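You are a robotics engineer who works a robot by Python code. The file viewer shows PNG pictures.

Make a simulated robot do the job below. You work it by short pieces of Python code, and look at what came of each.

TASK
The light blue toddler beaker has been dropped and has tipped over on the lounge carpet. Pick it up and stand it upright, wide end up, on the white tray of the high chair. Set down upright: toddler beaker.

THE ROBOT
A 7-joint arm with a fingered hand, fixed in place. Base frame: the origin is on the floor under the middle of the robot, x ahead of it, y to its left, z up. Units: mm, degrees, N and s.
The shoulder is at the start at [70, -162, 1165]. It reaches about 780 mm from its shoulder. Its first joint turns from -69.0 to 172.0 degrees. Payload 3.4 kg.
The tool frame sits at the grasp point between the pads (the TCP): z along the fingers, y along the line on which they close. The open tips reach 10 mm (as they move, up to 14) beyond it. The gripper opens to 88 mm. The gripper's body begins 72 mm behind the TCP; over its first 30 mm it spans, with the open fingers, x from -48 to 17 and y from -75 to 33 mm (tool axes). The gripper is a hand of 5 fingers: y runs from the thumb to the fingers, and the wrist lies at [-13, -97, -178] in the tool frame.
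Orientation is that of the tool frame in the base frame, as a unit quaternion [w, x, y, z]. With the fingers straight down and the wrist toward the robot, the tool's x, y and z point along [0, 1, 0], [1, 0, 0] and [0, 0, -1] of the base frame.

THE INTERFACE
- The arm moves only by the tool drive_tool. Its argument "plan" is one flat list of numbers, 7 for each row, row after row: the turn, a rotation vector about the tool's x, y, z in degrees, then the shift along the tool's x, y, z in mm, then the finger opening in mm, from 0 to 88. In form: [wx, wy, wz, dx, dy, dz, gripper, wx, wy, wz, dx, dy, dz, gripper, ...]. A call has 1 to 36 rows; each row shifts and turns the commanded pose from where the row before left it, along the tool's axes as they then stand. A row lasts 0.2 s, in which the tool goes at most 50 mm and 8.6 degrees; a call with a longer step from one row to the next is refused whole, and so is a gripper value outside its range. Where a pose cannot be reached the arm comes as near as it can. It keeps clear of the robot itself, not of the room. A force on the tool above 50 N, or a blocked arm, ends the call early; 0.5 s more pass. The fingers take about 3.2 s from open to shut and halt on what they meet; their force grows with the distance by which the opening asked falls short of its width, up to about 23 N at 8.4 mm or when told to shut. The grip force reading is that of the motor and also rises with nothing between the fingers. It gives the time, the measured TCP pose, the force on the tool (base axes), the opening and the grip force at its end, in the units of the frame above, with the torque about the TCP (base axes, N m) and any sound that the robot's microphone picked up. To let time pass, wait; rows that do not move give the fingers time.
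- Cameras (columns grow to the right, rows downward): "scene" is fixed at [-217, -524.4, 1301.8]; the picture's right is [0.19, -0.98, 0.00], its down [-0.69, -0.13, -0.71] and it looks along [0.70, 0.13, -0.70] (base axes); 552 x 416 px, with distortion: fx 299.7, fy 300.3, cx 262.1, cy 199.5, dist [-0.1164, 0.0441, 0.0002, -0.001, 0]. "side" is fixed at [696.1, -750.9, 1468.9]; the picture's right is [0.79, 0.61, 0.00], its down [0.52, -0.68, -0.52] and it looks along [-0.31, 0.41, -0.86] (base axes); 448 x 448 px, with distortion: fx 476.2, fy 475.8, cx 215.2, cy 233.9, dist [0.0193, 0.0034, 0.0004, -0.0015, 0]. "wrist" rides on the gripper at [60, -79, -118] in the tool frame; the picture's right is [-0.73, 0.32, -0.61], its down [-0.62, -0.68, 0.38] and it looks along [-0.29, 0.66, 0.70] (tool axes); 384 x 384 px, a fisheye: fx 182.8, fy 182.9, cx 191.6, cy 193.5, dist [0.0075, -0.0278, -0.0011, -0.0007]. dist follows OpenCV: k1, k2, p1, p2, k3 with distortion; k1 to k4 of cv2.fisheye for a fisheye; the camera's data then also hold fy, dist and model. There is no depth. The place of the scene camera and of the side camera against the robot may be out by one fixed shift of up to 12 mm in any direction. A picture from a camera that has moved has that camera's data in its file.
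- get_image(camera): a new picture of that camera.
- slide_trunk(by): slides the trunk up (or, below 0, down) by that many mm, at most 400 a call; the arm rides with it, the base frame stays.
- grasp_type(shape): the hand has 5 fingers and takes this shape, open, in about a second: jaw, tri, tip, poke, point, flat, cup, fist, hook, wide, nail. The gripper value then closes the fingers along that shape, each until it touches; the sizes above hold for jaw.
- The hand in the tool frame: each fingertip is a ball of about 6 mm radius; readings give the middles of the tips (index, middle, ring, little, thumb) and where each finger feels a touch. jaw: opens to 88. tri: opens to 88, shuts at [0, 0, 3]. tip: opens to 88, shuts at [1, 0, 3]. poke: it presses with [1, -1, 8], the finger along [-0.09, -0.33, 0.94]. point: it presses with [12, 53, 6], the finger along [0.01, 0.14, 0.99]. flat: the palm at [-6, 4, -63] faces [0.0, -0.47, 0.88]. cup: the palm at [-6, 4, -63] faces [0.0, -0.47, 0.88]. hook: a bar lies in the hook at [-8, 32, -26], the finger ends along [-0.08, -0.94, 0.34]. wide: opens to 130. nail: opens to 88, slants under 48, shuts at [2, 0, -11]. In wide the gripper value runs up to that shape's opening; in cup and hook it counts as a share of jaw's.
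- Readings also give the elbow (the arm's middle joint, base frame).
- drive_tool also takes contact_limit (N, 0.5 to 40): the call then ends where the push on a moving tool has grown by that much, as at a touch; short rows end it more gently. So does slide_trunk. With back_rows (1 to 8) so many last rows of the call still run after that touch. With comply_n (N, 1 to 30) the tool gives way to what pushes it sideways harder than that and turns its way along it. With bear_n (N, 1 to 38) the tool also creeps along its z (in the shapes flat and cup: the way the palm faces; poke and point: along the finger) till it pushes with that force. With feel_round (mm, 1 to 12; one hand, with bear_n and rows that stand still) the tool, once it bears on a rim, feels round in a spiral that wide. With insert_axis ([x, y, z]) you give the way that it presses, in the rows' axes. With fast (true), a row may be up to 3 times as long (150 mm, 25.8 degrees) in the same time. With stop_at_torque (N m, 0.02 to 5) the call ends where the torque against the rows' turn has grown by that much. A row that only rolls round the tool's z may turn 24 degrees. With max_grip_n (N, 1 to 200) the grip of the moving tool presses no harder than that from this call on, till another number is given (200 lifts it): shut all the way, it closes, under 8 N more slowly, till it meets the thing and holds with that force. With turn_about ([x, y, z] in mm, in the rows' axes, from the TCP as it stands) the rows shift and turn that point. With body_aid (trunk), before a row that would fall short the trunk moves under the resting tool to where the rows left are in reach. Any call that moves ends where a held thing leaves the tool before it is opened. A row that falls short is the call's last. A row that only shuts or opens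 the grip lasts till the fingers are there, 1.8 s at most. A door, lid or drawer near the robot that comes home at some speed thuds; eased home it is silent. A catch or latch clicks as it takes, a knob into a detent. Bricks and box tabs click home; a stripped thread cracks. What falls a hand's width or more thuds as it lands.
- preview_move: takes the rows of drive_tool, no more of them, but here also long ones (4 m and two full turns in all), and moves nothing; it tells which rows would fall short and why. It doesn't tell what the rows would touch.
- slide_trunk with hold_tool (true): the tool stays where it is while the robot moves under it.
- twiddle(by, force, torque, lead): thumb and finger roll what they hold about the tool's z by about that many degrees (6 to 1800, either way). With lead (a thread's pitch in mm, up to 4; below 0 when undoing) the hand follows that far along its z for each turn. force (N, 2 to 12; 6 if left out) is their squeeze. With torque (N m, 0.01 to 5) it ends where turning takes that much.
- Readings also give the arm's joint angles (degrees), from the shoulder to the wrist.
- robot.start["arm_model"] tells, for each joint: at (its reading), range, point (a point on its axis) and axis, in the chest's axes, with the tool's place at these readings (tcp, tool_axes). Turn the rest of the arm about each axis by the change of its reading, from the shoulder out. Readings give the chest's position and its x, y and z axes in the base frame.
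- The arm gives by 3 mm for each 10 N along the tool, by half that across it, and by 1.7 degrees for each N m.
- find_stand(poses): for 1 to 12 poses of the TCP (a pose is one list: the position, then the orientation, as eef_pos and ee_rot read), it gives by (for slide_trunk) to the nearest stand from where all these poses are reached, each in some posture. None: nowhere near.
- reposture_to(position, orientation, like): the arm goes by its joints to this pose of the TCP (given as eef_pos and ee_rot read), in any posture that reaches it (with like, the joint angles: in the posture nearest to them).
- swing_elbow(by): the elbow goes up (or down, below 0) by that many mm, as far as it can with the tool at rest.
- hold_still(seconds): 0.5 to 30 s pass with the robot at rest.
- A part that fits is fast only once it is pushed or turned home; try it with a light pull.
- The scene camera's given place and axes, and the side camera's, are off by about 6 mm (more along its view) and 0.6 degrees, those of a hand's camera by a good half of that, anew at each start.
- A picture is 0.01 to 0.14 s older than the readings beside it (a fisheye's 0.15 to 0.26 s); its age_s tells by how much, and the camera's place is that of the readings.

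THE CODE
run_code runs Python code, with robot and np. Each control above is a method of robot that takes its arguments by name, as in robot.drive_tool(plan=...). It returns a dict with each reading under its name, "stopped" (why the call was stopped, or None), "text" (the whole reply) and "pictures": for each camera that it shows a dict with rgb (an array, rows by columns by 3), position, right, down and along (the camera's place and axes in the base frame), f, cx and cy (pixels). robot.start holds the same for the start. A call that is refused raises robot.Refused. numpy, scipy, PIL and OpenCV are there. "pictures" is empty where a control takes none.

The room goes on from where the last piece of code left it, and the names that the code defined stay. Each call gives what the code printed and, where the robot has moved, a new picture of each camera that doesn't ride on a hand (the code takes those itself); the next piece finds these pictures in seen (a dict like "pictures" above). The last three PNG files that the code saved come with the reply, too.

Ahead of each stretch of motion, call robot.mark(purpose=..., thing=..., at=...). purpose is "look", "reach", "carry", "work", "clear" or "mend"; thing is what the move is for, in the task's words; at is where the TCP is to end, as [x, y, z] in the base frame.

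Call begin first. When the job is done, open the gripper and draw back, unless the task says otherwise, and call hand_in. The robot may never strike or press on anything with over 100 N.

Request:
begin()

```text
The code runs in /workdir/runs/start0.
clock: 0.0
eef_pos: [373.0, -400.8, 1031.1]
ee_rot: [-0.001, 0.708, 0.707, 0.001]
wrist_force: [-0.8, 0.2, -0.2]
wrist_torque: [-0.01, -0.02, 0.03]
grip_width: 87.8
grasp_force: 0.1
shape: jaw
fingertips: [[4.6, 49.0, 2.0], [-8.8, 50.0, 2.9], [-23.4, 50.5, 0.3], [-35.9, 48.0, -16.2], [-0.4, -49.8, 1.0]]
joint angles: [-6.1, 146.8, -40.5, 122.5, 55.3, 9.7, 75.0]
elbow: [118.1, -345.3, 1408.1]
trunk travel left (down, up): [-652.0, 288.0]
chest position: [-0.9, -2.2, 1165.9]
chest axes: [[1.0, 0.0, 0.0], [0.0, 1.0, 0.0021], [0.0, -0.0021, 1.0]]
at 0 s; pictures: scene, side
```

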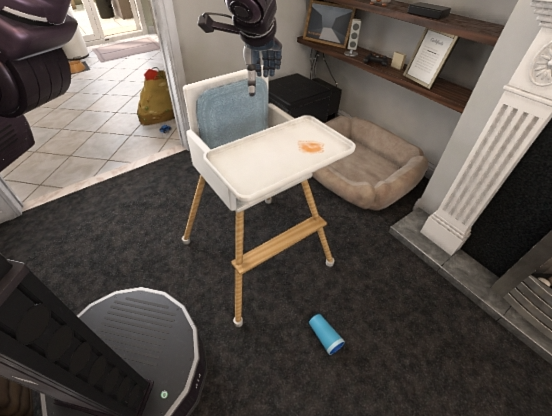

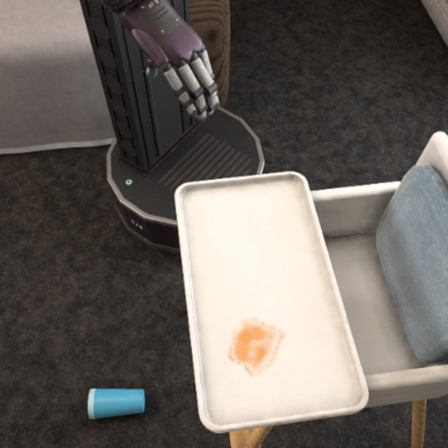

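```python
import cv2, json
from PIL import Image
st=robot.start
for k,v in st.items():
    if k not in('pictures','text'): print(k,v)
P={}
for c in ['scene','side','wrist']:
    r=robot.get_image(camera=c)
    p=r['pictures'][c]; P[c]=p
    print(c,{k:v for k,v in p.items() if k!='rgb'})
def up(rgb,name,box=None,s=3):
    a=np.asarray(rgb).astype(np.uint8)
    if box: a=a[box[1]:box[3],box[0]:box[2]]
    Image.fromarray(cv2.resize(a,None,fx=s,fy=s,interpolation=cv2.INTER_CUBIC)).save(name)
up(P['scene']['rgb'],'scene.png',s=2.5)
up(P['side']['rgb'],'side.png',s=2.5)
up(P['wrist']['rgb'],'wrist.png',s=2.5)
```

```text
stopped None
clock 0.0
eef_pos [373.0, -400.8, 1031.1]
ee_rot [-0.001, 0.708, 0.707, 0.001]
wrist_force [-0.8, 0.2, -0.2]
wrist_torque [-0.01, -0.02, 0.03]
grip_width 87.8
grasp_force 0.1
shape jaw
fingertips [[4.6, 49.0, 2.0], [-8.8, 50.0, 2.9], [-23.4, 50.5, 0.3], [-35.9, 48.0, -16.2], [-0.4, -49.8, 1.0]]
joint angles [-6.1, 146.8, -40.5, 122.5, 55.3, 9.7, 75.0]
elbow [118.1, -345.3, 1408.1]
trunk travel left (down, up) [-652.0, 288.0]
chest position [-0.9, -2.2, 1165.9]
chest axes [[1.0, 0.0, 0.0], [0.0, 1.0, 0.0021], [0.0, -0.0021, 1.0]]
arm_model {'at': [-6.11, 146.78, -40.48, 122.49, 55.31, 9.72, 75.0], 'range': [[-66.0, 170.0], [-23.0, 147.0], [-147.0, 147.0], [2.0, 144.0], [-164.0, 164.0], [-81.0, 81.0], [-172.0, 172.0]], 'point': [[70.0, -92.6, 0.2], [70.0, -159.2, 0.3], [78.2, -209.8, 77.5], [117.9, -343.4, 245.3], [177.7, -378.7, 190.8], [276.8, -408.1, 46.5], [309.9, -408.2, 2.6]], 'axis': [[0.0, -1.0, 0.0021], [-0.9943, 0.0002, 0.1063], [0.089, -0.5461, 0.833], [0.6898, 0.637, 0.344], [0.5582, -0.1655, -0.813], [0.7716, -0.2565, 0.5821], [0.6017, -0.0024, -0.7987]], 'slides': [False, False, False, False, False, False, False], 'tcp': [373.6, -396.0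, -131.4], 'tool_axes': [[-0.0005, 1.0, -0.0033], [1.0, 0.0005, -0.0002], [-0.0002, -0.0033, -1.0]]}
scene {'position': array([-217. , -524.4, 1301.8]), 'right': array([ 0.1854, -0.9827,  0.    ]), 'down': array([-0.6921, -0.1306, -0.7099]), 'along': array([ 0.6976,  0.1316, -0.7043]), 'f': 299.7, 'cx': 262.1, 'cy': 199.5, 'fy': 300.3, 'dist': array([-0.1164,  0.0441,  0.0002, -0.001 ,  0.    ]), 'model': 'radial', 'age_s': 0.108}
side {'position': array([ 696.1, -750.9, 1468.9]), 'right': array([0.7949, 0.6068, 0.    ]), 'down': array([ 0.52  , -0.6812, -0.5152]), 'along': array([-0.3126,  0.4095, -0.8571]), 'f': 476.2, 'cx': 215.2, 'cy': 233.9, 'fy': 475.8, 'dist': array([ 0.0193,  0.0034,  0.0004, -0.0015,  0.    ]), 'model': 'radial', 'age_s': 0.079}
wrist {'position': array([ 292.8, -341.1, 1148.8]), 'right': array([ 0.3218, -0.7259,  0.6079]), 'down': array([-0.681 , -0.6235, -0.384 ]), 'along': array([ 0.6577, -0.2903, -0.6951]), 'f': 182.8, 'cx': 191.6, 'cy': 193.5, 'fy': 182.9, 'dist': array([ 0.0075, -0.0278, -0.0011, -0.0007]), 'model': 'fisheye', 'age_s': 0.204}
at 0 s; pictures: scene.png, side.png, wrist.png
```

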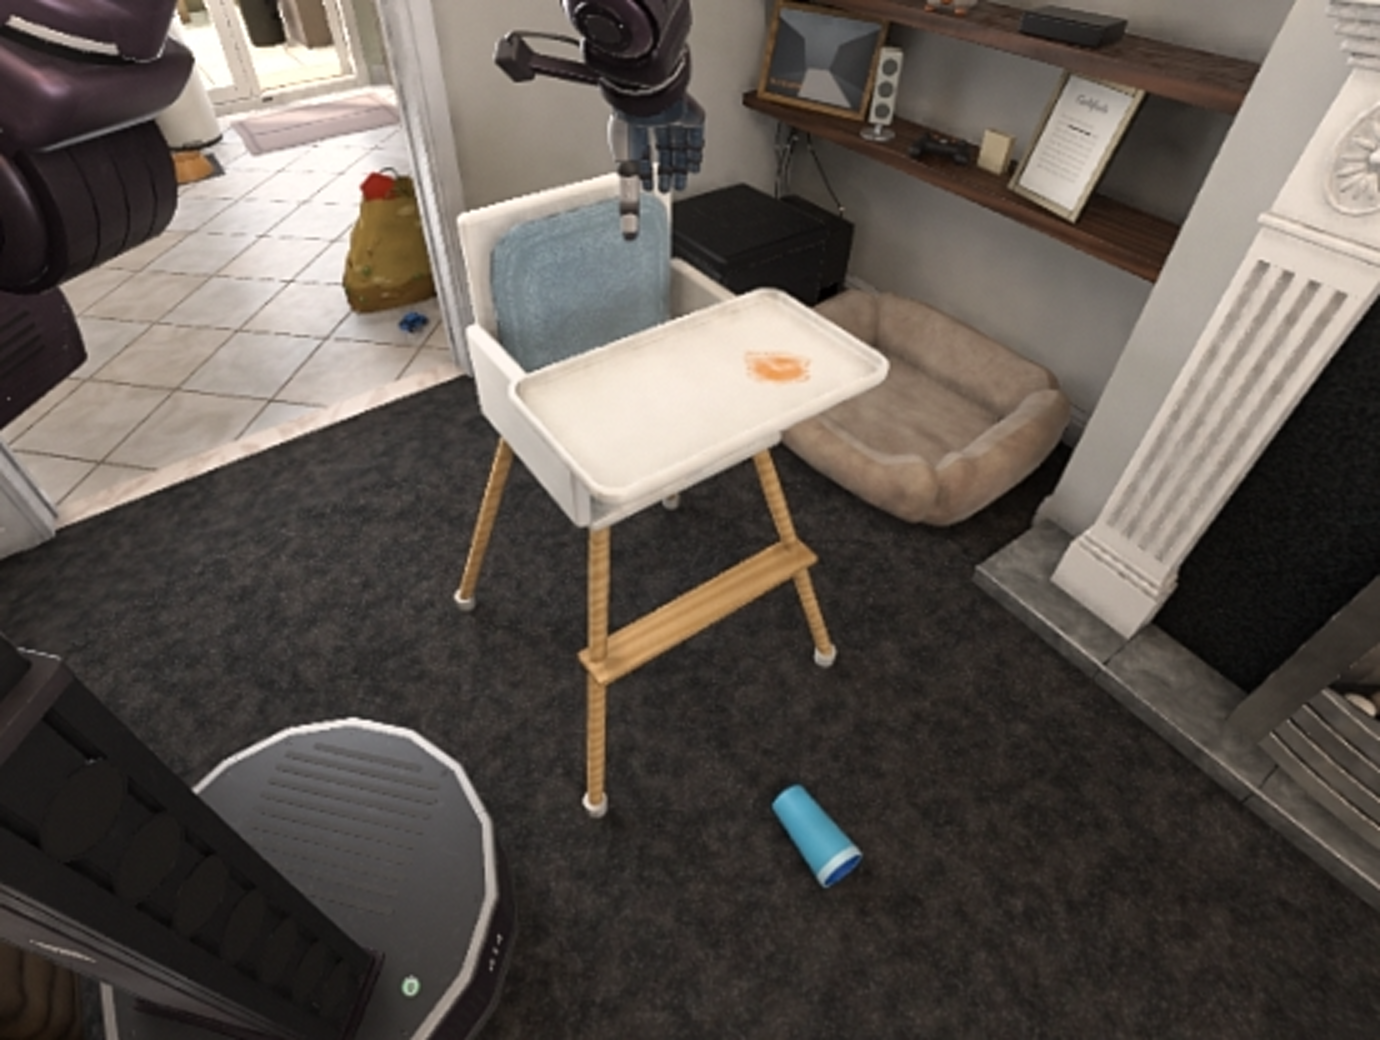

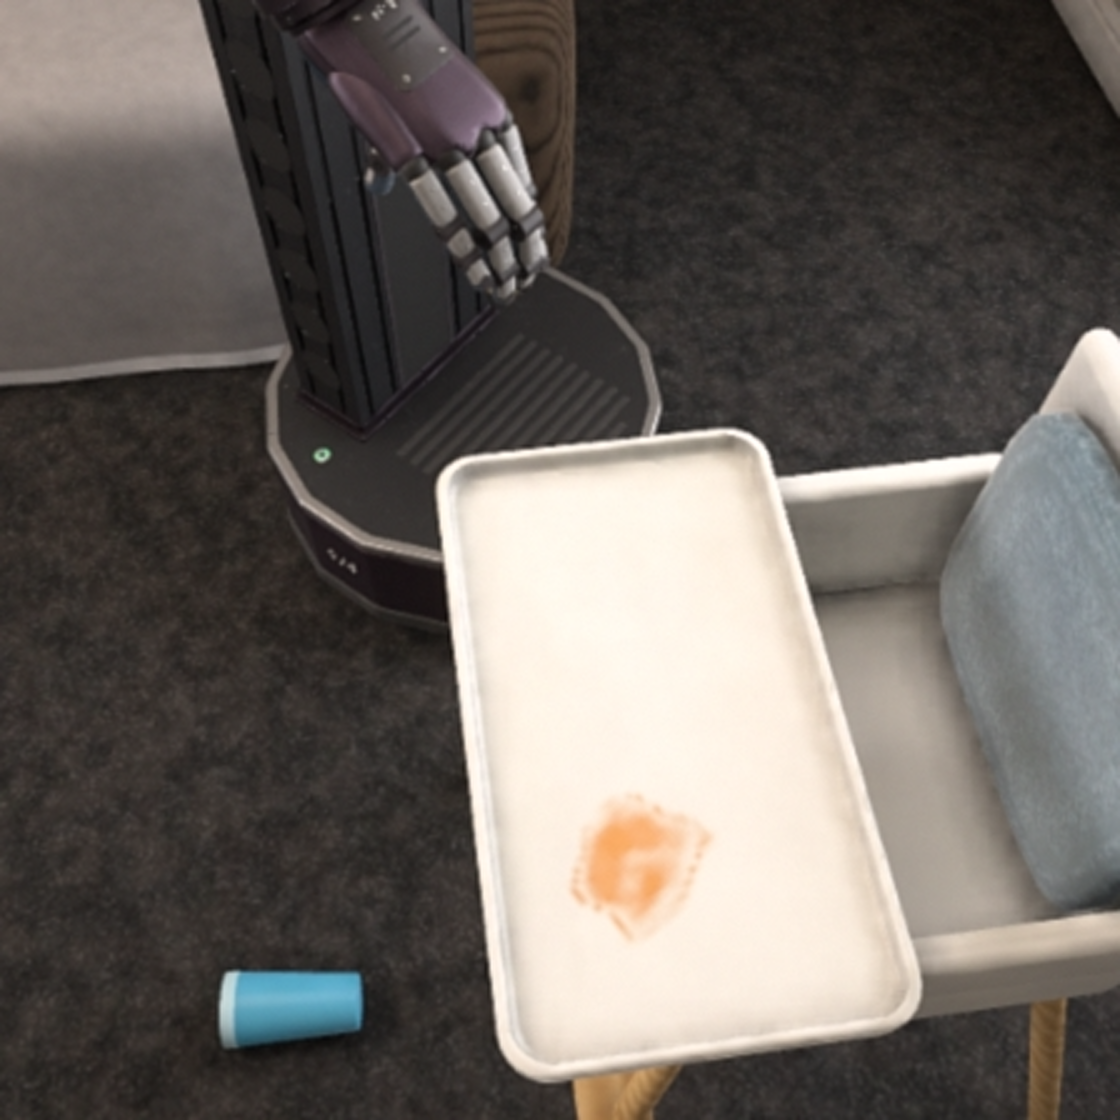

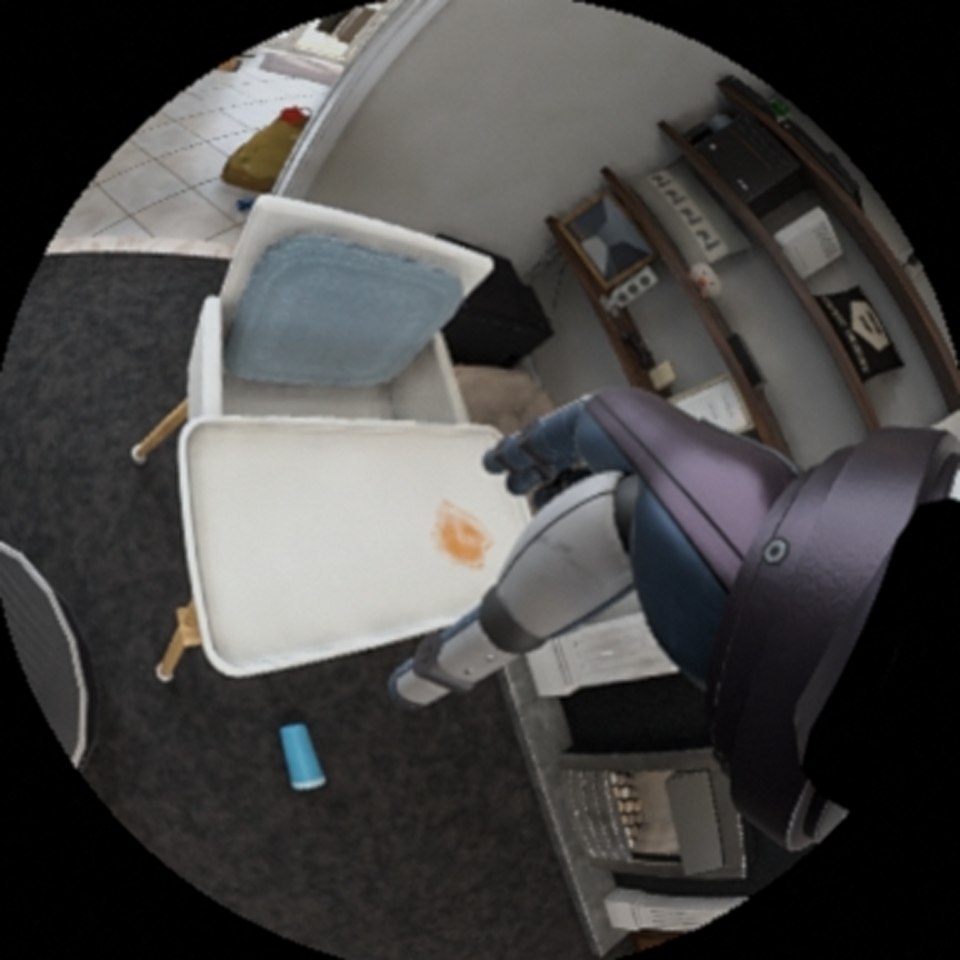

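```python
up(P['scene']['rgb'],'a.png',box=(295,300,360,365),s=14)
up(P['side']['rgb'],'b.png',box=(78,370,158,435),s=12)
up(P['wrist']['rgb'],'c.png',box=(98,280,148,330),s=16)
def Rm(p): return np.array([p['right'],p['down'],p['along']]).T
def K(p): return np.array([[p['f'],0,p['cx']],[0,p['fy'],p['cy']],[0,0,1.]])
def ray(p,uv):
    uv=np.array(uv,float).reshape(-1,1,2)
    if p['model']=='fisheye': n=cv2.fisheye.undistortPoints(uv,K(p),np.array(p['dist']))
    else: n=cv2.undistortPointsIter(uv,K(p),np.array(p['dist']),None,None,(3,100,1e-9))
    n=n.reshape(2); d=Rm(p)@np.array([n[0],n[1],1]); return d/np.linalg.norm(d)
def proj(p,X):
    X=np.array(X,float).reshape(-1,3); c=(X-p['position'])@Rm(p)
    if p['model']=='fisheye':
        r=np.hypot(c[:,0],c[:,1]); th=np.arctan2(r,c[:,2]); k=p['dist']
        td=th*(1+k[0]*th**2+k[1]*th**4+k[2]*th**6+k[3]*th**8)
        return np.c_[p['f']*td*c[:,0]/r+p['cx'],p['fy']*td*c[:,1]/r+p['cy']]
    return cv2.projectPoints(c,np.zeros(3),np.zeros(3),K(p),np.array(p['dist']))[0].reshape(-1,2)
def onz(p,uv,z):
    d=ray(p,uv); return p['position']+d*(z-p['position'][2])/d[2]
def tri(obs):
    A=np.zeros((3,3));b=np.zeros(3)
    for p,uv in obs:
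        d=ray(p,uv);M=np.eye(3)-np.outer(d,d);A+=M;b+=M@p['position']
    X=np.linalg.solve(A,b)
    return X,[np.round(proj(p,X)[0]-uv,1) for p,uv in obs]
np.set_printoptions(precision=2,suppress=True)
```

```text
at 0 s; pictures: a.png, b.png, c.png
```

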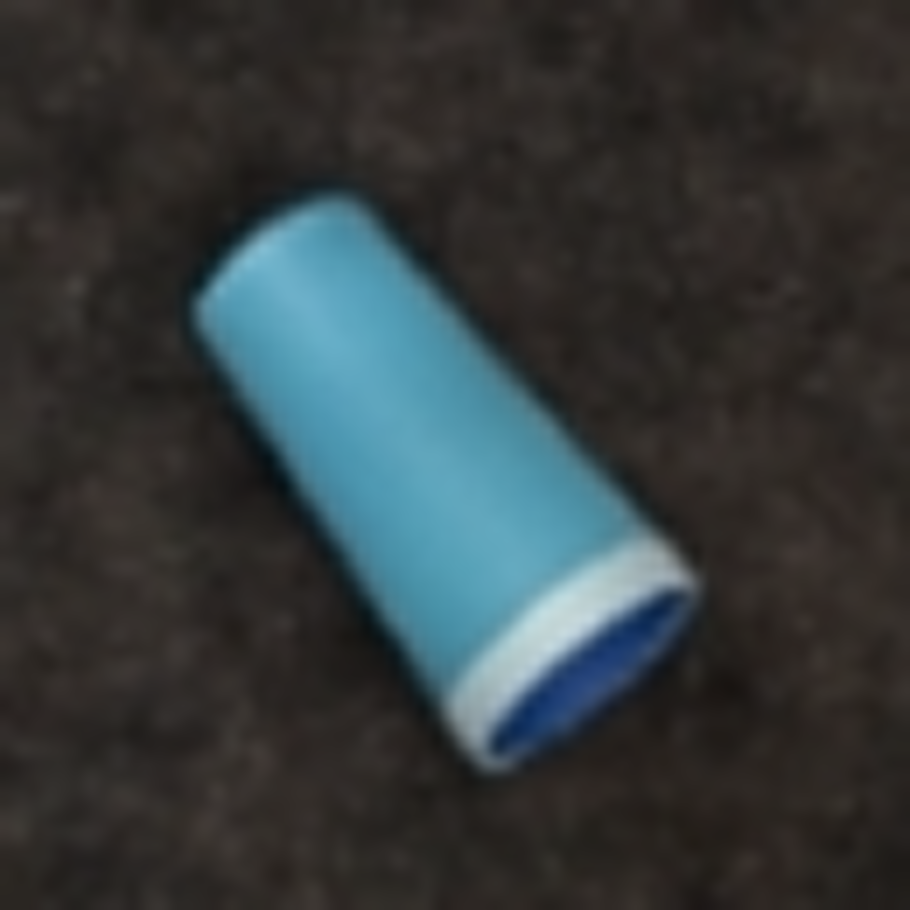

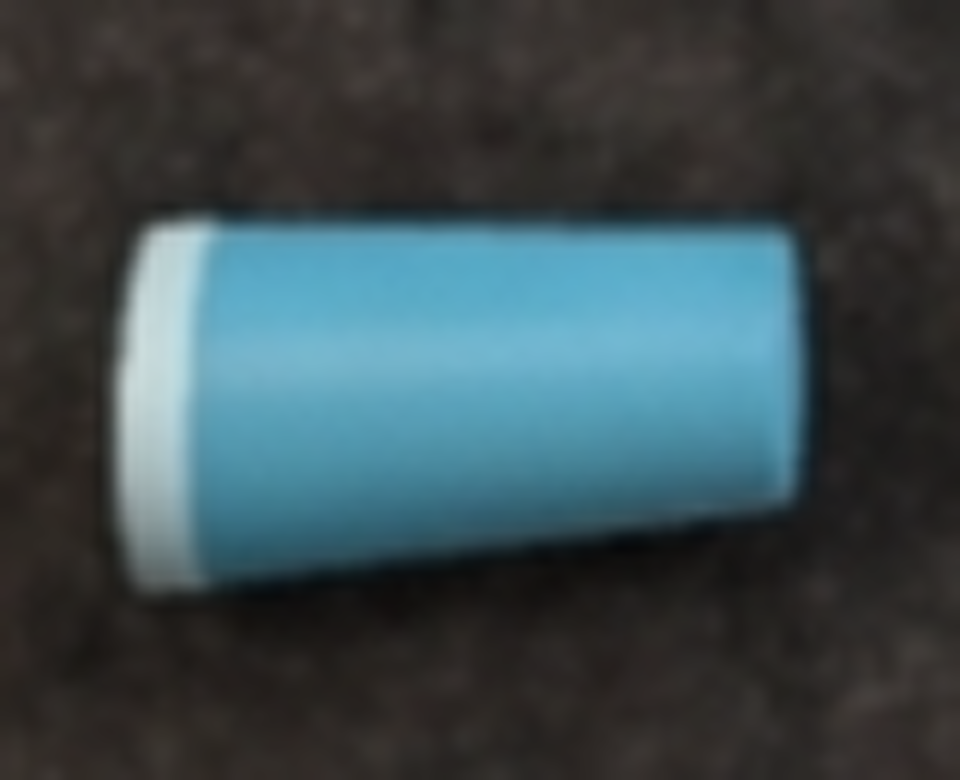

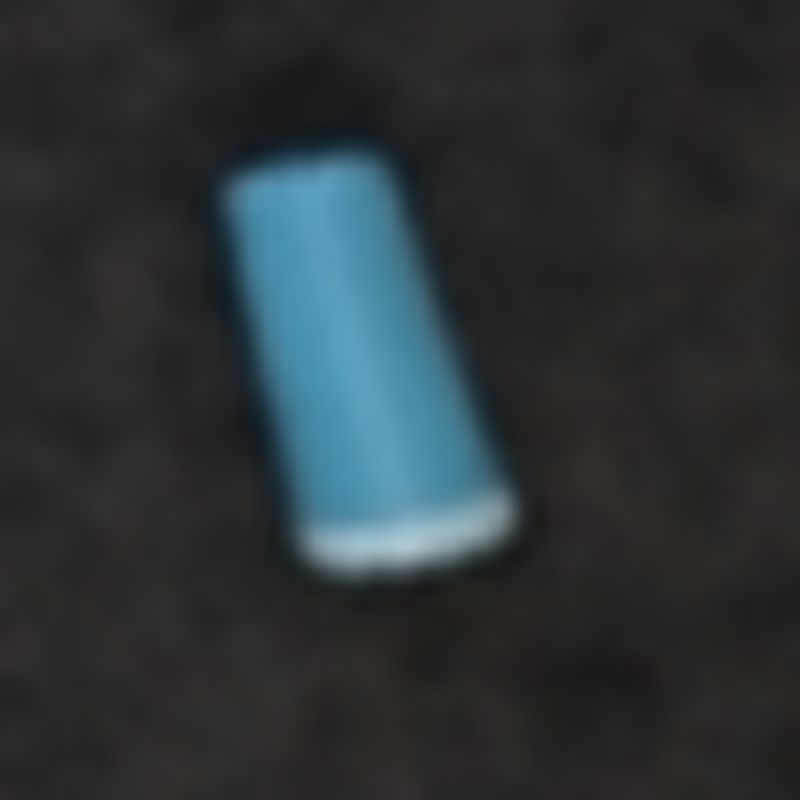

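```python
def px(x,y,box=(0,0),s=2.5): return np.array([box[0]+(x+.5)/s-.5,box[1]+(y+.5)/s-.5])
S,D,W=P['scene'],P['side'],P['wrist']
wide=[(S,px(592,678,(295,300),14)),(D,px(135,408,(78,370),12)),(W,px(415,542,(98,280),16))]
nar=[(S,px(272,255,(295,300),14)),(D,px(797,365,(78,370),12)),(W,px(302,168,(98,280),16))]
for n,o,z in(('wide',wide,40),('nar',nar,32)):
    print(n,tri(o)); print([onz(p,u,z) for p,u in o])
dd=np.linalg.norm(tri(wide)[0]-D['position'])
print('wide dia',dd*np.arccos(ray(D,px(145,218,(78,370),12))@ray(D,px(135,595,(78,370),12))))
dd=np.linalg.norm(tri(nar)[0]-D['position'])
print('nar dia',dd*np.arccos(ray(D,px(795,224,(78,370),12))@ray(D,px(795,507,(78,370),12))))
print('stain',tri([(S,px(778,367)),(D,px(638,865)),(W,px(462,537))]))
print('c near-left',tri([(S,px(513,385)),(D,px(758,438)),(W,px(186,424))]))
print('c near-right',tri([(S,px(608,497)),(D,px(446,468)),(W,px(222,671))]))
print('c far-right',tri([(S,px(886,368)),(D,px(515,1070))]))
print('c far-left',tri([(S,px(768,291)),(D,px(912,1016))]))
print('foot',tri([(S,px(595,805)),(W,px(164,675))]), onz(S,px(595,805),12))
print('foot2',onz(S,px(824,657),12),'foot3',tri([(S,px(465,601)),(W,px(138,455))]))
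print('base',[onz(S,px(*u),0) for u in[(515,935),(500,1000)]])
print('hearth',[onz(S,px(*u),0) for u in[(975,585),(1380,905)]])
up(P['scene']['rgb'],'a.png',box=(190,100,370,220),s=7)
up(P['side']['rgb'],'b.png',box=(160,160,390,448),s=4)
up(P['wrist']['rgb'],'c.png',box=(55,155,225,285),s=7)
```

```text
wide (array([ 241.6 , -740.05,   52.82]), [array([-1.4, -0.4]), array([1.5, 1.2]), array([0.5, 1.3])])
[array([ 245.67, -747.95,   40.  ]), array([ 231.79, -740.21,   40.  ]), array([ 247.15, -738.04,   40.  ])]
nar (array([ 356.16, -638.65,   47.12]), [array([-1.4, -0.3]), array([0.7, 0.9]), array([0.6, 0.9])])
[array([ 362.93, -646.06,   32.  ]), array([ 349.28, -636.77,   32.  ]), array([ 360.37, -637.03,   32.  ])]
wide dia 83.91675468555216
nar dia 63.693430303369006
stain (array([ 603.14, -526.53,  738.72]), [array([-1.4,  1.4]), array([-0. , -0.2]), array([ 2.1, -0.3])])
c near-left (array([ 485.9 , -210.5 ,  754.91]), [array([-0.7,  0.5]), array([-2.5,  1. ]), array([ 0.9, -2.2])])
c near-right (array([ 321.38, -371.99,  755.36]), [array([ 0. , -0.8]), array([0.5, 1. ]), array([-0.9,  1. ])])
c far-right (array([ 617.47, -668.92,  752.58]), [array([0.2, 0.1]), array([ 0.3, -0.3])])
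c far-left (array([ 781.26, -505.51,  753.14]), [array([0.6, 0.3]), array([ 1.2, -1.3])])
foot (array([ 288.86, -320.87,   23.05]), [array([-0.,  0.]), array([ 0., -0.])]) [ 293.3  -319.32   12.  ]
foot2 [ 677.42 -704.     12.  ] foot3 (array([667.09,  58.91,  26.81]), [array([-0., -0.]), array([0., 0.])])
base [array([  62.97, -243.06,    0.  ]), array([ -30.83, -248.57,    0.  ])]
hearth [array([  937.23, -1040.37,     0.  ]), array([  349.05, -1659.24,     0.  ])]
at 0 s; pictures: a.png, b.png, c.png
```

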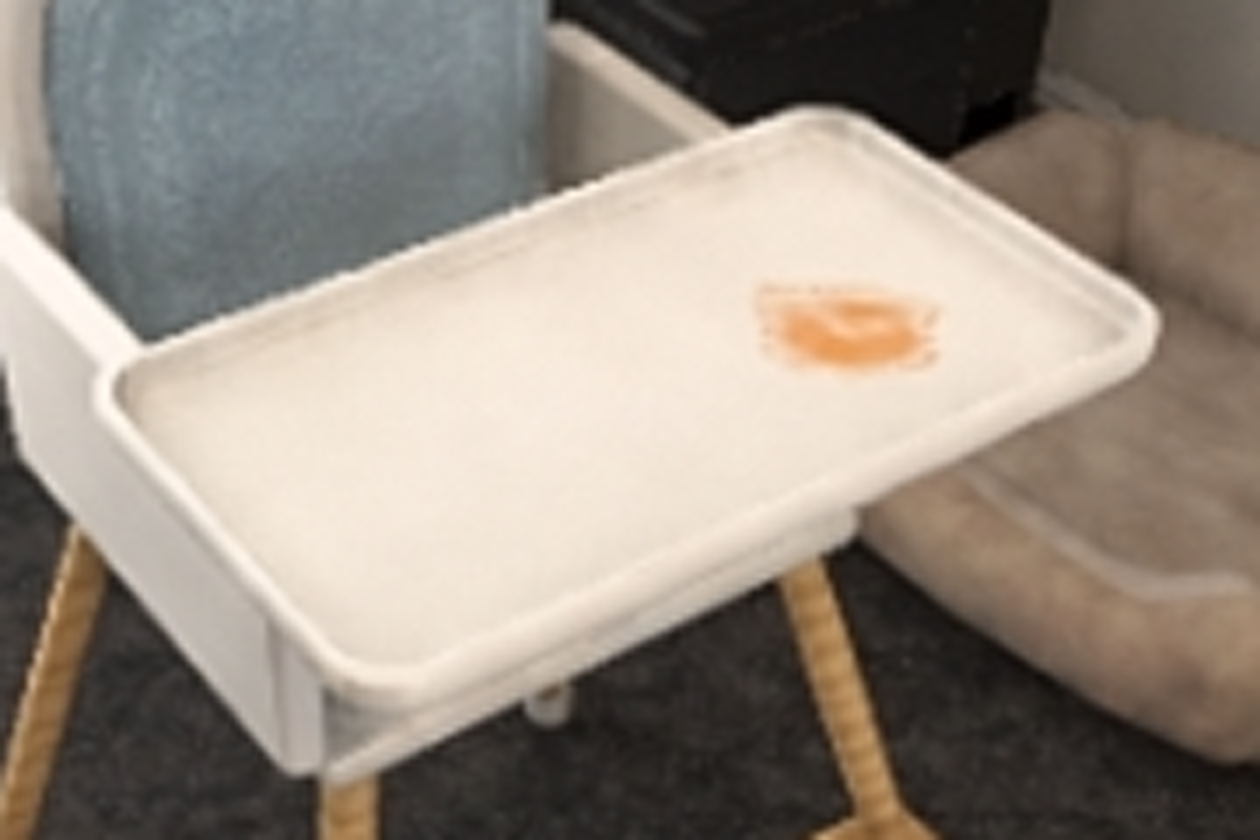

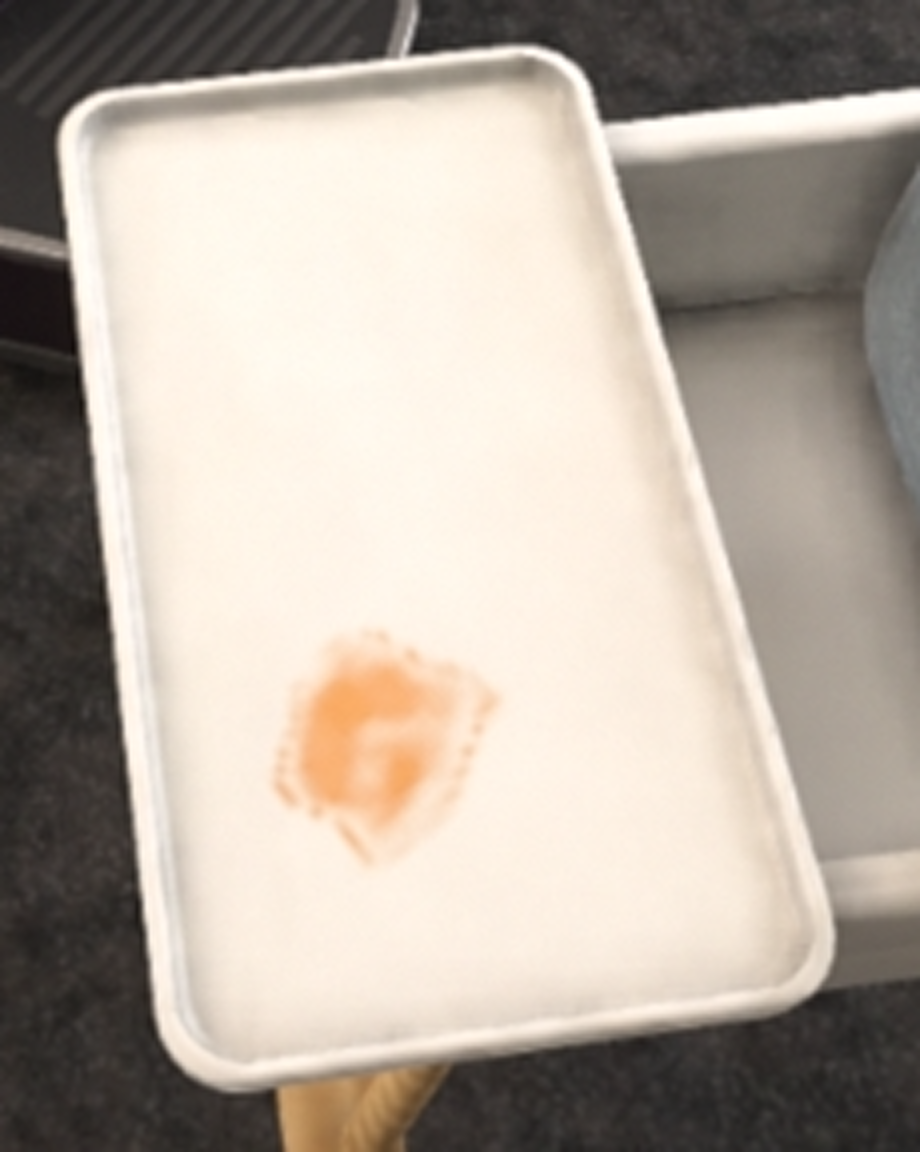

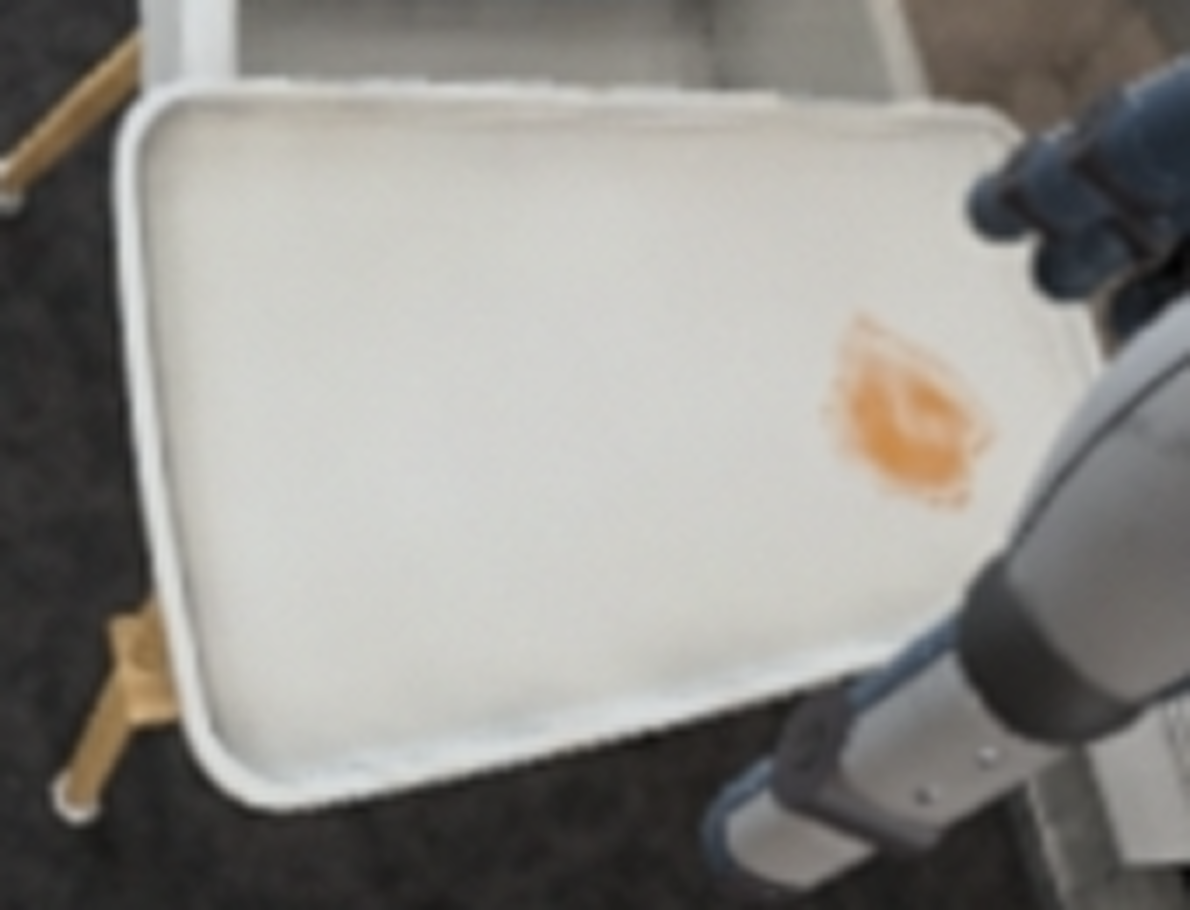

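```python
from scipy.spatial.transform import Rotation as Ro, Slerp
from scipy.optimize import least_squares
am=st['arm_model']; q0=np.array(am['at']); rng=np.array(am['range']); PT=np.array(am['point']); AX=np.array(am['axis']); AX/=np.linalg.norm(AX,axis=1)[:,None]
def fk(q,cz=1165.9):
    R=np.eye(3);t=np.zeros(3);pts=[]
    for i in range(7):
        pts.append(R@PT[i]+t)
        Ri=Ro.from_rotvec(AX[i]*np.radians(q[i]-q0[i])).as_matrix()
        t=R@(PT[i]-Ri@PT[i])+t;R=R@Ri
    c=np.array([-0.9,-2.2,cz])
    return R@np.array(am['tcp'])+t+c,R@np.array(am['tool_axes']).T,np.array(pts)+c
def ik(p,R,cz,qi,w=0.02):
    def f(q):
        a,b,_=fk(q,cz); return np.r_[a-p,3*np.degrees(Ro.from_matrix(b.T@R).as_rotvec()),w*(q-qi)]
    s=least_squares(f,np.clip(qi,rng[:,0]+.01,rng[:,1]-.01),bounds=(rng[:,0],rng[:,1]))
    return s.x,np.linalg.norm(s.fun[:6])
def q2R(q): return Ro.from_quat([q[1],q[2],q[3],q[0]]).as_matrix()
def R2q(R):
    q=Ro.from_matrix(R).as_quat(); return [float(q[3]),float(q[0]),float(q[1]),float(q[2])]
def rot(ax,d): return Ro.from_rotvec(np.array(ax,float)/np.linalg.norm(ax)*np.radians(d)).as_matrix()
Bw=np.array([241.6,-740,52.]);Bn=np.array([356.2,-638.7,42.])
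u=(Bn-Bw)/np.linalg.norm(Bn-Bw)
def graspR(alpha,phi,u=u):
    x=u;y=np.cross([0,0,-1],x);y/=np.linalg.norm(y);z=np.cross(x,y)
    return np.c_[x,y,z]@rot([1,0,0],-phi)@rot([0,1,0],alpha)
def placeR(alpha,yaw):
    x=np.array([0,0,-1.]);z=np.array([np.cos(np.radians(yaw)),np.sin(np.radians(yaw)),0]);y=np.cross(z,x)
    return np.c_[x,y,z]@rot([0,1,0],alpha)
G=Bw+u*70
for al in(0,20,30):
  for phi in (0,10):
    R=graspR(al,phi); print(al,phi,R[:,2],robot.find_stand(poses=[list(map(float,G))+R2q(R)])['text'],ik(G,R,514,q0))
R=graspR(0,0,-u);print(robot.find_stand(poses=[list(map(float,G))+R2q(R)])['text'])
T=np.array([480,-390,739+83.])
for yaw in(-60,-30,0,20,45,70):
    R=placeR(20,yaw); print(yaw,robot.find_stand(poses=[list(map(float,T))+R2q(R)])['text'])
    for cz in (1000,1100,1166):
        q,e=ik(T,R,cz,q0);print('  ',cz,q,round(e,1),fk(q,cz)[2][[3,5]].round().tolist())
```

```text
0 0 [-0.05 -0.04 -1.  ] by: None (array([  8.81,  62.51, -29.14,  29.03,  90.58, -20.15,  -3.63]), np.float64(0.20992990052349225))
0 10 [ 0.07 -0.17 -0.98] by: None (array([ -1.08,  66.05, -35.04,  40.8 ,  33.58,  -4.78,  66.48]), np.float64(0.031163207436123642))
20 0 [ 0.21  0.19 -0.96] by: None (array([ 19.96,  61.75, -82.48,  11.65,  19.59,  31.06, 121.19]), np.float64(16.53523101740187))
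20 10 [ 0.32  0.06 -0.95] by: None (array([ 13.8 ,  59.87, -69.04,  11.75,  31.25,  30.58, 100.46]), np.float64(9.773543173748658))
30 0 [ 0.33  0.29 -0.9 ] by: None (array([ 15.36,  61.74, -76.05,  11.59,  25.78,  35.88, 119.18]), np.float64(29.56475486988644))
30 10 [ 0.43  0.18 -0.88] by: None (array([ 10.43,  59.77, -65.21,  11.6 ,  34.81,  36.32, 101.89]), np.float64(24.965211129801478))
by: None
-60 by: 0.0
   1000 [-45.92 138.71  -7.89 128.98  -8.94 -74.41  80.21] 0.0 [[254.0, -368.0, 1140.0], [315.0, -297.0, 895.0]]
   1100 [-66.   136.18  -0.02 119.02 -14.1  -76.66  83.69] 13.9 [[284.0, -375.0, 1165.0], [316.0, -305.0, 914.0]]
   1166 [ 13.59  63.56 -52.53 105.93 -34.22 -57.61  31.22] 0.0 [[123.0, -428.0, 1018.0], [315.0, -297.0, 895.0]]
-30 by: 0.0
   1000 [ 13.11  99.21 -44.53 119.97 -45.98 -23.23  58.02] 0.1 [[82.0, -469.0, 1035.0], [291.0, -392.0, 895.0]]
   1100 [-23.18  67.77  -1.5  108.71 -30.72  -9.49  17.1 ] 0.0 [[49.0, -447.0, 982.0], [291.0, -392.0, 895.0]]
   1166 [-16.6   53.95  -4.74  97.62 -23.87  -0.52  -2.46] 0.0 [[44.0, -410.0, 983.0], [291.0, -392.0, 895.0]]
0 by: -100.0
   1000 [  7.72  96.81 -37.29  96.78  19.3   35.65 -17.33] 0.0 [[89.0, -470.0, 1023.0], [317.0, -487.0, 895.0]]
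   1100 [  2.66  80.22 -33.77  85.64   6.94  37.45 -18.85] 0.0 [[96.0, -463.0, 1034.0], [317.0, -487.0, 895.0]]
   1166 [  8.38  70.05 -40.62  73.69   2.68  42.27 -22.23] 0.0 [[108.0, -446.0, 1049.0], [317.0, -487.0, 895.0]]
20 by: -200.0
   1000 [ 24.94  81.99 -36.97  75.5  -15.82  66.18   4.68] 0.0 [[115.0, -465.0, 956.0], [360.0, -537.0, 895.0]]
   1100 [ 27.46  71.92 -48.69  62.5  -13.99  68.82  -8.53] 0.1 [[139.0, -449.0, 1006.0], [360.0, -537.0, 895.0]]
   1166 [ 31.55  62.34 -57.67  46.18 -11.84  74.79 -17.33] 0.1 [[168.0, -424.0, 1034.0], [360.0, -537.0, 895.0]]
45 by: None
   1000 [ 105.38   74.33 -134.9    64.63   -0.26   81.    -14.06] 34.3 [[174.0, -453.0, 1009.0], [398.0, -543.0, 907.0]]
   1100 [  74.53   68.57 -114.15   53.79   -0.2    81.    -23.81] 36.8 [[198.0, -440.0, 1053.0], [398.0, -540.0, 916.0]]
   1166 [  60.5    62.28 -105.62   44.12   -0.15   81.    -29.13] 43.3 [[212.0, -422.0, 1077.0], [394.0, -534.0, 925.0]]
70 by: None
   1000 [ 115.69   69.55 -147.     68.25   -7.07   81.    -22.53] 89.5 [[190.0, -445.0, 1033.0], [420.0, -517.0, 927.0]]
   1100 [  96.81   61.42 -147.     57.71   -0.16   81.    -36.89] 85.3 [[232.0, -425.0, 1096.0], [428.0, -516.0, 946.0]]
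   1166 [  81.11   57.36 -137.91   48.39   -0.09   81.    -41.4 ] 87.7 [[246.0, -411.0, 1118.0], [428.0, -512.0, 957.0]]
at 0 s; pictures: scene, side
```

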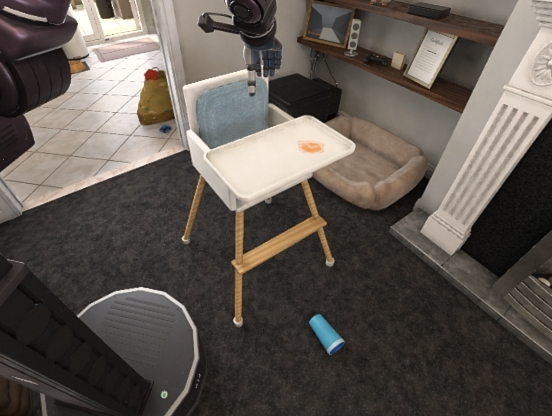

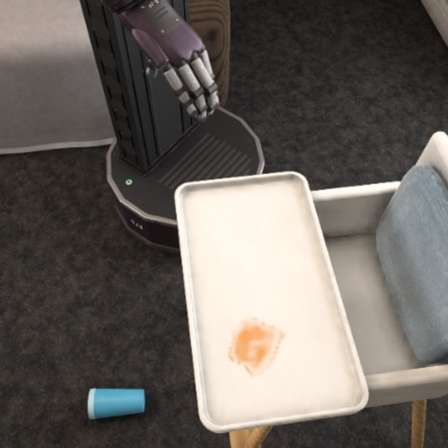

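```python
def row(p0,R0,p1,R1,g): return list(map(float,np.r_[np.degrees(Ro.from_matrix(R0.T@R1).as_rotvec()),R0.T@(p1-p0),g]))
p0=np.array(st['eef_pos']);R0=q2R(st['ee_rot'])
G=Bw+u*68; G[2]=42
for al in(0,10,15,20):
  for phi in (10,15,20,25):
    R=graspR(al,phi); q,e=ik(G,R,514,np.array([0,65,-35,40,30,0,60.]))
    pv=robot.preview_move(plan=row(p0,R0,G+[0,0,650],R,88))
    print(al,phi,q.round(),round(e,1),pv['text'][:400].replace('\n',' | '))
print(pv.keys())
```

```text
0 10 [  2.  65. -39.  38.  37.  -3.  65.] 0.0 every row is in reach | fingertips at the last pose, as now bent (base frame): [[330.0, -727.0, 701.0], [320.0, -738.0, 701.0], [310.0, -746.0, 705.0], [297.0, -751.0, 721.0], [261.0, -658.0, 685.0]]
0 15 [ -8.  58. -11.  40.  21.  -5.  59.] 0.0 every row is in reach | fingertips at the last pose, as now bent (base frame): [[330.0, -727.0, 705.0], [320.0, -737.0, 705.0], [309.0, -745.0, 709.0], [296.0, -749.0, 725.0], [261.0, -659.0, 680.0]]
0 20 [-10.  51.   7.  41.  13.  -3.  51.] 0.0 every row is in reach | fingertips at the last pose, as now bent (base frame): [[329.0, -726.0, 709.0], [319.0, -736.0, 709.0], [308.0, -744.0, 713.0], [295.0, -747.0, 728.0], [262.0, -661.0, 676.0]]
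0 25 [-9. 46. 18. 40. 13.  1. 38.] 0.0 every row is in reach | fingertips at the last pose, as now bent (base frame): [[328.0, -724.0, 713.0], [319.0, -735.0, 713.0], [308.0, -743.0, 717.0], [293.0, -744.0, 732.0], [263.0, -662.0, 672.0]]
10 10 [ 12.  62. -60.  20.  21.  18.  97.] 0.1 would fall short: row 1 (row 1: joint 3 at its end (1 is at the shoulder); short by 122.0 mm and 13.0 degrees; another posture of the arm reaches the last pose; with body_aid the robot looks for a place from which the rows are in reach) | fingertips at the last pose, as now bent (base frame): [[330.0, -727.0, 702.0], [321.0, -737.0, 699.0], [310.0, -747.0, 701.0], [296.0, -753.0, 715.0], [261.0, -65
10 15 [  4.  61. -43.  25.  30.  16.  77.] 0.0 would fall short: row 1 (row 1: joint 3, 7 at its end (1 is at the shoulder); short by 113.0 mm and 12.0 degrees; another posture of the arm reaches the last pose; with body_aid the robot looks for a place from which the rows are in reach) | fingertips at the last pose, as now bent (base frame): [[330.0, -726.0, 706.0], [321.0, -737.0, 704.0], [310.0, -746.0, 705.0], [295.0, -752.0, 719.0], [261.0, 
10 20 [ -1.  58. -29.  26.  35.  17.  62.] 0.0 would fall short: row 1 (row 1: joint 3, 7 at its end (1 is at the shoulder); short by 116.0 mm and 12.0 degrees; another posture of the arm reaches the last pose; with body_aid the robot looks for a place from which the rows are in reach) | fingertips at the last pose, as now bent (base frame): [[329.0, -725.0, 710.0], [320.0, -736.0, 708.0], [309.0, -745.0, 709.0], [294.0, -750.0, 722.0], [262.0, 
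10 25 [ -2.  55. -21.  24.  37.  21.  52.] 0.0 would fall short: row 1 (row 1: joint 3, 7 at its end (1 is at the shoulder); short by 121.0 mm and 13.0 degrees; another posture of the arm reaches the last pose; with body_aid the robot looks for a place from which the rows are in reach) | fingertips at the last pose, as now bent (base frame): [[328.0, -724.0, 714.0], [320.0, -735.0, 712.0], [309.0, -744.0, 713.0], [293.0, -748.0, 726.0], [263.0, 
15 10 [ 13.  59. -58.  12.  16.  26. 102.] 5.6 would fall short: row 1 (row 1: joint 3 at its end (1 is at the shoulder); short by 135.0 mm and 15.0 degrees; the last pose is in reach with the trunk moved by -100.0 mm; with body_aid the robot looks for a place from which the rows are in reach) | fingertips at the last pose, as now bent (base frame): [[330.0, -727.0, 702.0], [321.0, -737.0, 699.0], [311.0, -747.0, 699.0], [296.0, -754.0, 711.0], 
15 15 [ 10.  57. -49.  12.  22.  27.  89.] 3.8 would fall short: row 1 (row 1: joint 3 at its end (1 is at the shoulder); short by 143.0 mm and 16.0 degrees; the last pose is in reach with the trunk moved by -100.0 mm; with body_aid the robot looks for a place from which the rows are in reach) | fingertips at the last pose, as now bent (base frame): [[330.0, -726.0, 706.0], [321.0, -737.0, 703.0], [310.0, -746.0, 703.0], [295.0, -753.0, 715.0], 
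15 20 [  8.  56. -41.  12.  27.  28.  77.] 3.4 would fall short: row 1 (row 1: joint 3 at its end (1 is at the shoulder); short by 145.0 mm and 16.0 degrees; the last pose is in reach with the trunk moved by -100.0 mm; with body_aid the robot looks for a place from which the rows are in reach) | fingertips at the last pose, as now bent (base frame): [[329.0, -725.0, 710.0], [321.0, -736.0, 707.0], [310.0, -746.0, 707.0], [294.0, -752.0, 719.0], 
15 25 [  6.  54. -34.  12.  32.  31.  67.] 4.6 would fall short: row 1 (row 1: joint 3, 7 at its end (1 is at the shoulder); short by 140.0 mm and 15.0 degrees; the last pose is in reach with the trunk moved by -100.0 mm; with body_aid the robot looks for a place from which the rows are in reach) | fingertips at the last pose, as now bent (base frame): [[328.0, -724.0, 714.0], [320.0, -735.0, 711.0], [310.0, -744.0, 712.0], [293.0, -750.0, 723.0
20 10 [ 12.  59. -55.  12.  18.  29. 102.] 12.8 would fall short: row 1 (row 1: joint 3 at its end (1 is at the shoulder); short by 20.0 mm and 2.0 degrees; the last pose is in reach with the trunk moved by -150.0 mm; with body_aid the robot looks for a place from which the rows are in reach) | fingertips at the last pose, as now bent (base frame): [[330.0, -727.0, 702.0], [322.0, -737.0, 698.0], [311.0, -747.0, 697.0], [296.0, -755.0, 708.0], [2
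20 15 [  9.  57. -48.  12.  23.  30.  91.] 11.4 would fall short: row 1 (row 1: joint 3 at its end (1 is at the shoulder); short by 148.0 mm and 16.0 degrees; the last pose is in reach with the trunk moved by -150.0 mm; with body_aid the robot looks for a place from which the rows are in reach) | fingertips at the last pose, as now bent (base frame): [[330.0, -726.0, 707.0], [322.0, -737.0, 702.0], [311.0, -746.0, 701.0], [295.0, -754.0, 712.0], 
20 20 [  7.  56. -41.  12.  28.  32.  81.] 11.3 would fall short: row 1 (row 1: joint 3 at its end (1 is at the shoulder); short by 155.0 mm and 17.0 degrees; the last pose is in reach with the trunk moved by -150.0 mm; with body_aid the robot looks for a place from which the rows are in reach) | fingertips at the last pose, as now bent (base frame): [[329.0, -725.0, 711.0], [321.0, -736.0, 706.0], [311.0, -746.0, 706.0], [295.0, -753.0, 716.0], 
20 25 [  5.  54. -35.  12.  32.  34.  71.] 12.5 would fall short: row 1 (row 1: joint 3 at its end (1 is at the shoulder); short by 160.0 mm and 19.0 degrees; the last pose is in reach with the trunk moved by -100.0 mm; with body_aid the robot looks for a place from which the rows are in reach) | fingertips at the last pose, as now bent (base frame): [[328.0, -723.0, 715.0], [321.0, -735.0, 711.0], [310.0, -745.0, 710.0], [294.0, -751.0, 720.0], 
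dict_keys(['stopped', 'text', 'would fall short', 'fingertips at the last pose, as now bent (base frame)', 'pictures'])
at 0 s; pictures: scene, side
```

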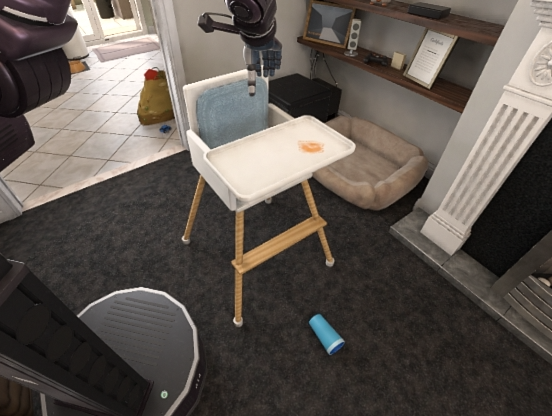

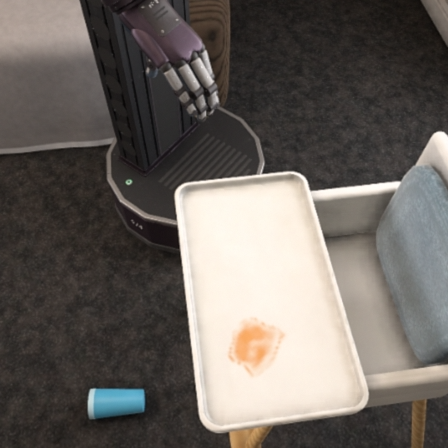

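```python
AL,PH=6,14
Rg=graspR(AL,PH); G=Bw+u*66; G[2]=45
pre=G-130*Rg[:,2]; print(G,pre,Rg)
qg,e=ik(G,Rg,516,np.array([0,60,-25,35,30,5,60.]));print(qg,e)
qp,e=ik(pre,Rg,516,qg);print(qp,e)
for s in np.linspace(0,1,9):
    a,b,c=fk(q0+(qp-q0)*s);print(a.round(),b[:,2],c[3].round(),c[5].round())
print(robot.preview_move(plan=row(p0,R0,pre+[0,0,650],Rg,88)+row(pre,Rg,G,Rg,88))['text'])
print('footrest',tri([(S,px(600,680)),(W,px(182,722,(55,155),7))]))
print('cam in scene',proj(S,W['position'])*2.5)
for uv in[(497,55),(512,33),(515,80),(535,60)]:
    d=ray(S,px(*uv)); X=S['position']+d*np.linalg.norm(W['position']-S['position']); print(R0.T@(X-p0))
up(P['scene']['rgb'],'a.png',box=(185,0,300,105),s=9)
```

```text
[ 290.94 -696.38   45.  ] [ 266.2  -676.51  171.07] [[ 0.73  0.65  0.19]
 [ 0.68 -0.72 -0.15]
 [ 0.04  0.24 -0.97]]
[ -0.6   62.86 -35.07  32.6   32.02   7.44  69.71] 0.019846498861773084
[-27.49 101.99 -51.94  78.31 130.5   27.8   15.83] 0.08306776871259355
[ 373. -398. 1034.] [-0. -0. -1.] [ 117. -346. 1411.] [ 276. -410. 1212.]
[ 384. -424. 1016.] [ 0.04  0.06 -1.  ] [ 125. -369. 1390.] [ 279. -439. 1189.]
[ 391. -453.  994.] [ 0.09  0.1  -0.99] [ 130. -391. 1365.] [ 277. -468. 1162.]
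[ 392. -486.  970.] [ 0.14  0.12 -0.98] [ 133. -411. 1339.] [ 271. -494. 1132.]
[ 386. -523.  942.] [ 0.19  0.11 -0.98] [ 133. -428. 1312.] [ 259. -519. 1100.]
[ 372. -562.  913.] [ 0.23  0.08 -0.97] [ 131. -442. 1283.] [ 242. -541. 1067.]
[ 347. -601.  882.] [ 0.24  0.02 -0.97] [ 125. -454. 1254.] [ 219. -561. 1034.]
[ 312. -640.  851.] [ 0.23 -0.06 -0.97] [ 116. -462. 1225.] [ 192. -576. 1001.]
[ 266. -677.  821.] [ 0.19 -0.15 -0.97] [ 104. -468. 1196.] [ 160. -589.  970.]
would fall short: row 2 (row 2: joint 3, 7 at its end (1 is at the shoulder); short by 93.0 mm and 0.0 degrees; another posture of the arm reaches the last pose; with body_aid the robot looks for a place from which the rows are in reach)
fingertips at the last pose, as now bent (base frame): [[328.0, -728.0, 708.0], [319.0, -738.0, 706.0], [308.0, -748.0, 709.0], [294.0, -752.0, 723.0], [259.0, -661.0, 684.0]]
footrest (array([ 371.18, -341.58,  314.04]), [array([ 3.8, -0.9]), array([-3.2, -0.8])])
cam in scene [[527.87  99.8 ]]
[  78.83  -79.8  -145.48]
[  69.26  -73.29 -157.57]
[  68.26  -79.69 -130.23]
[  55.61  -72.21 -141.3 ]
at 0 s; pictures: scene, side, a.png
```

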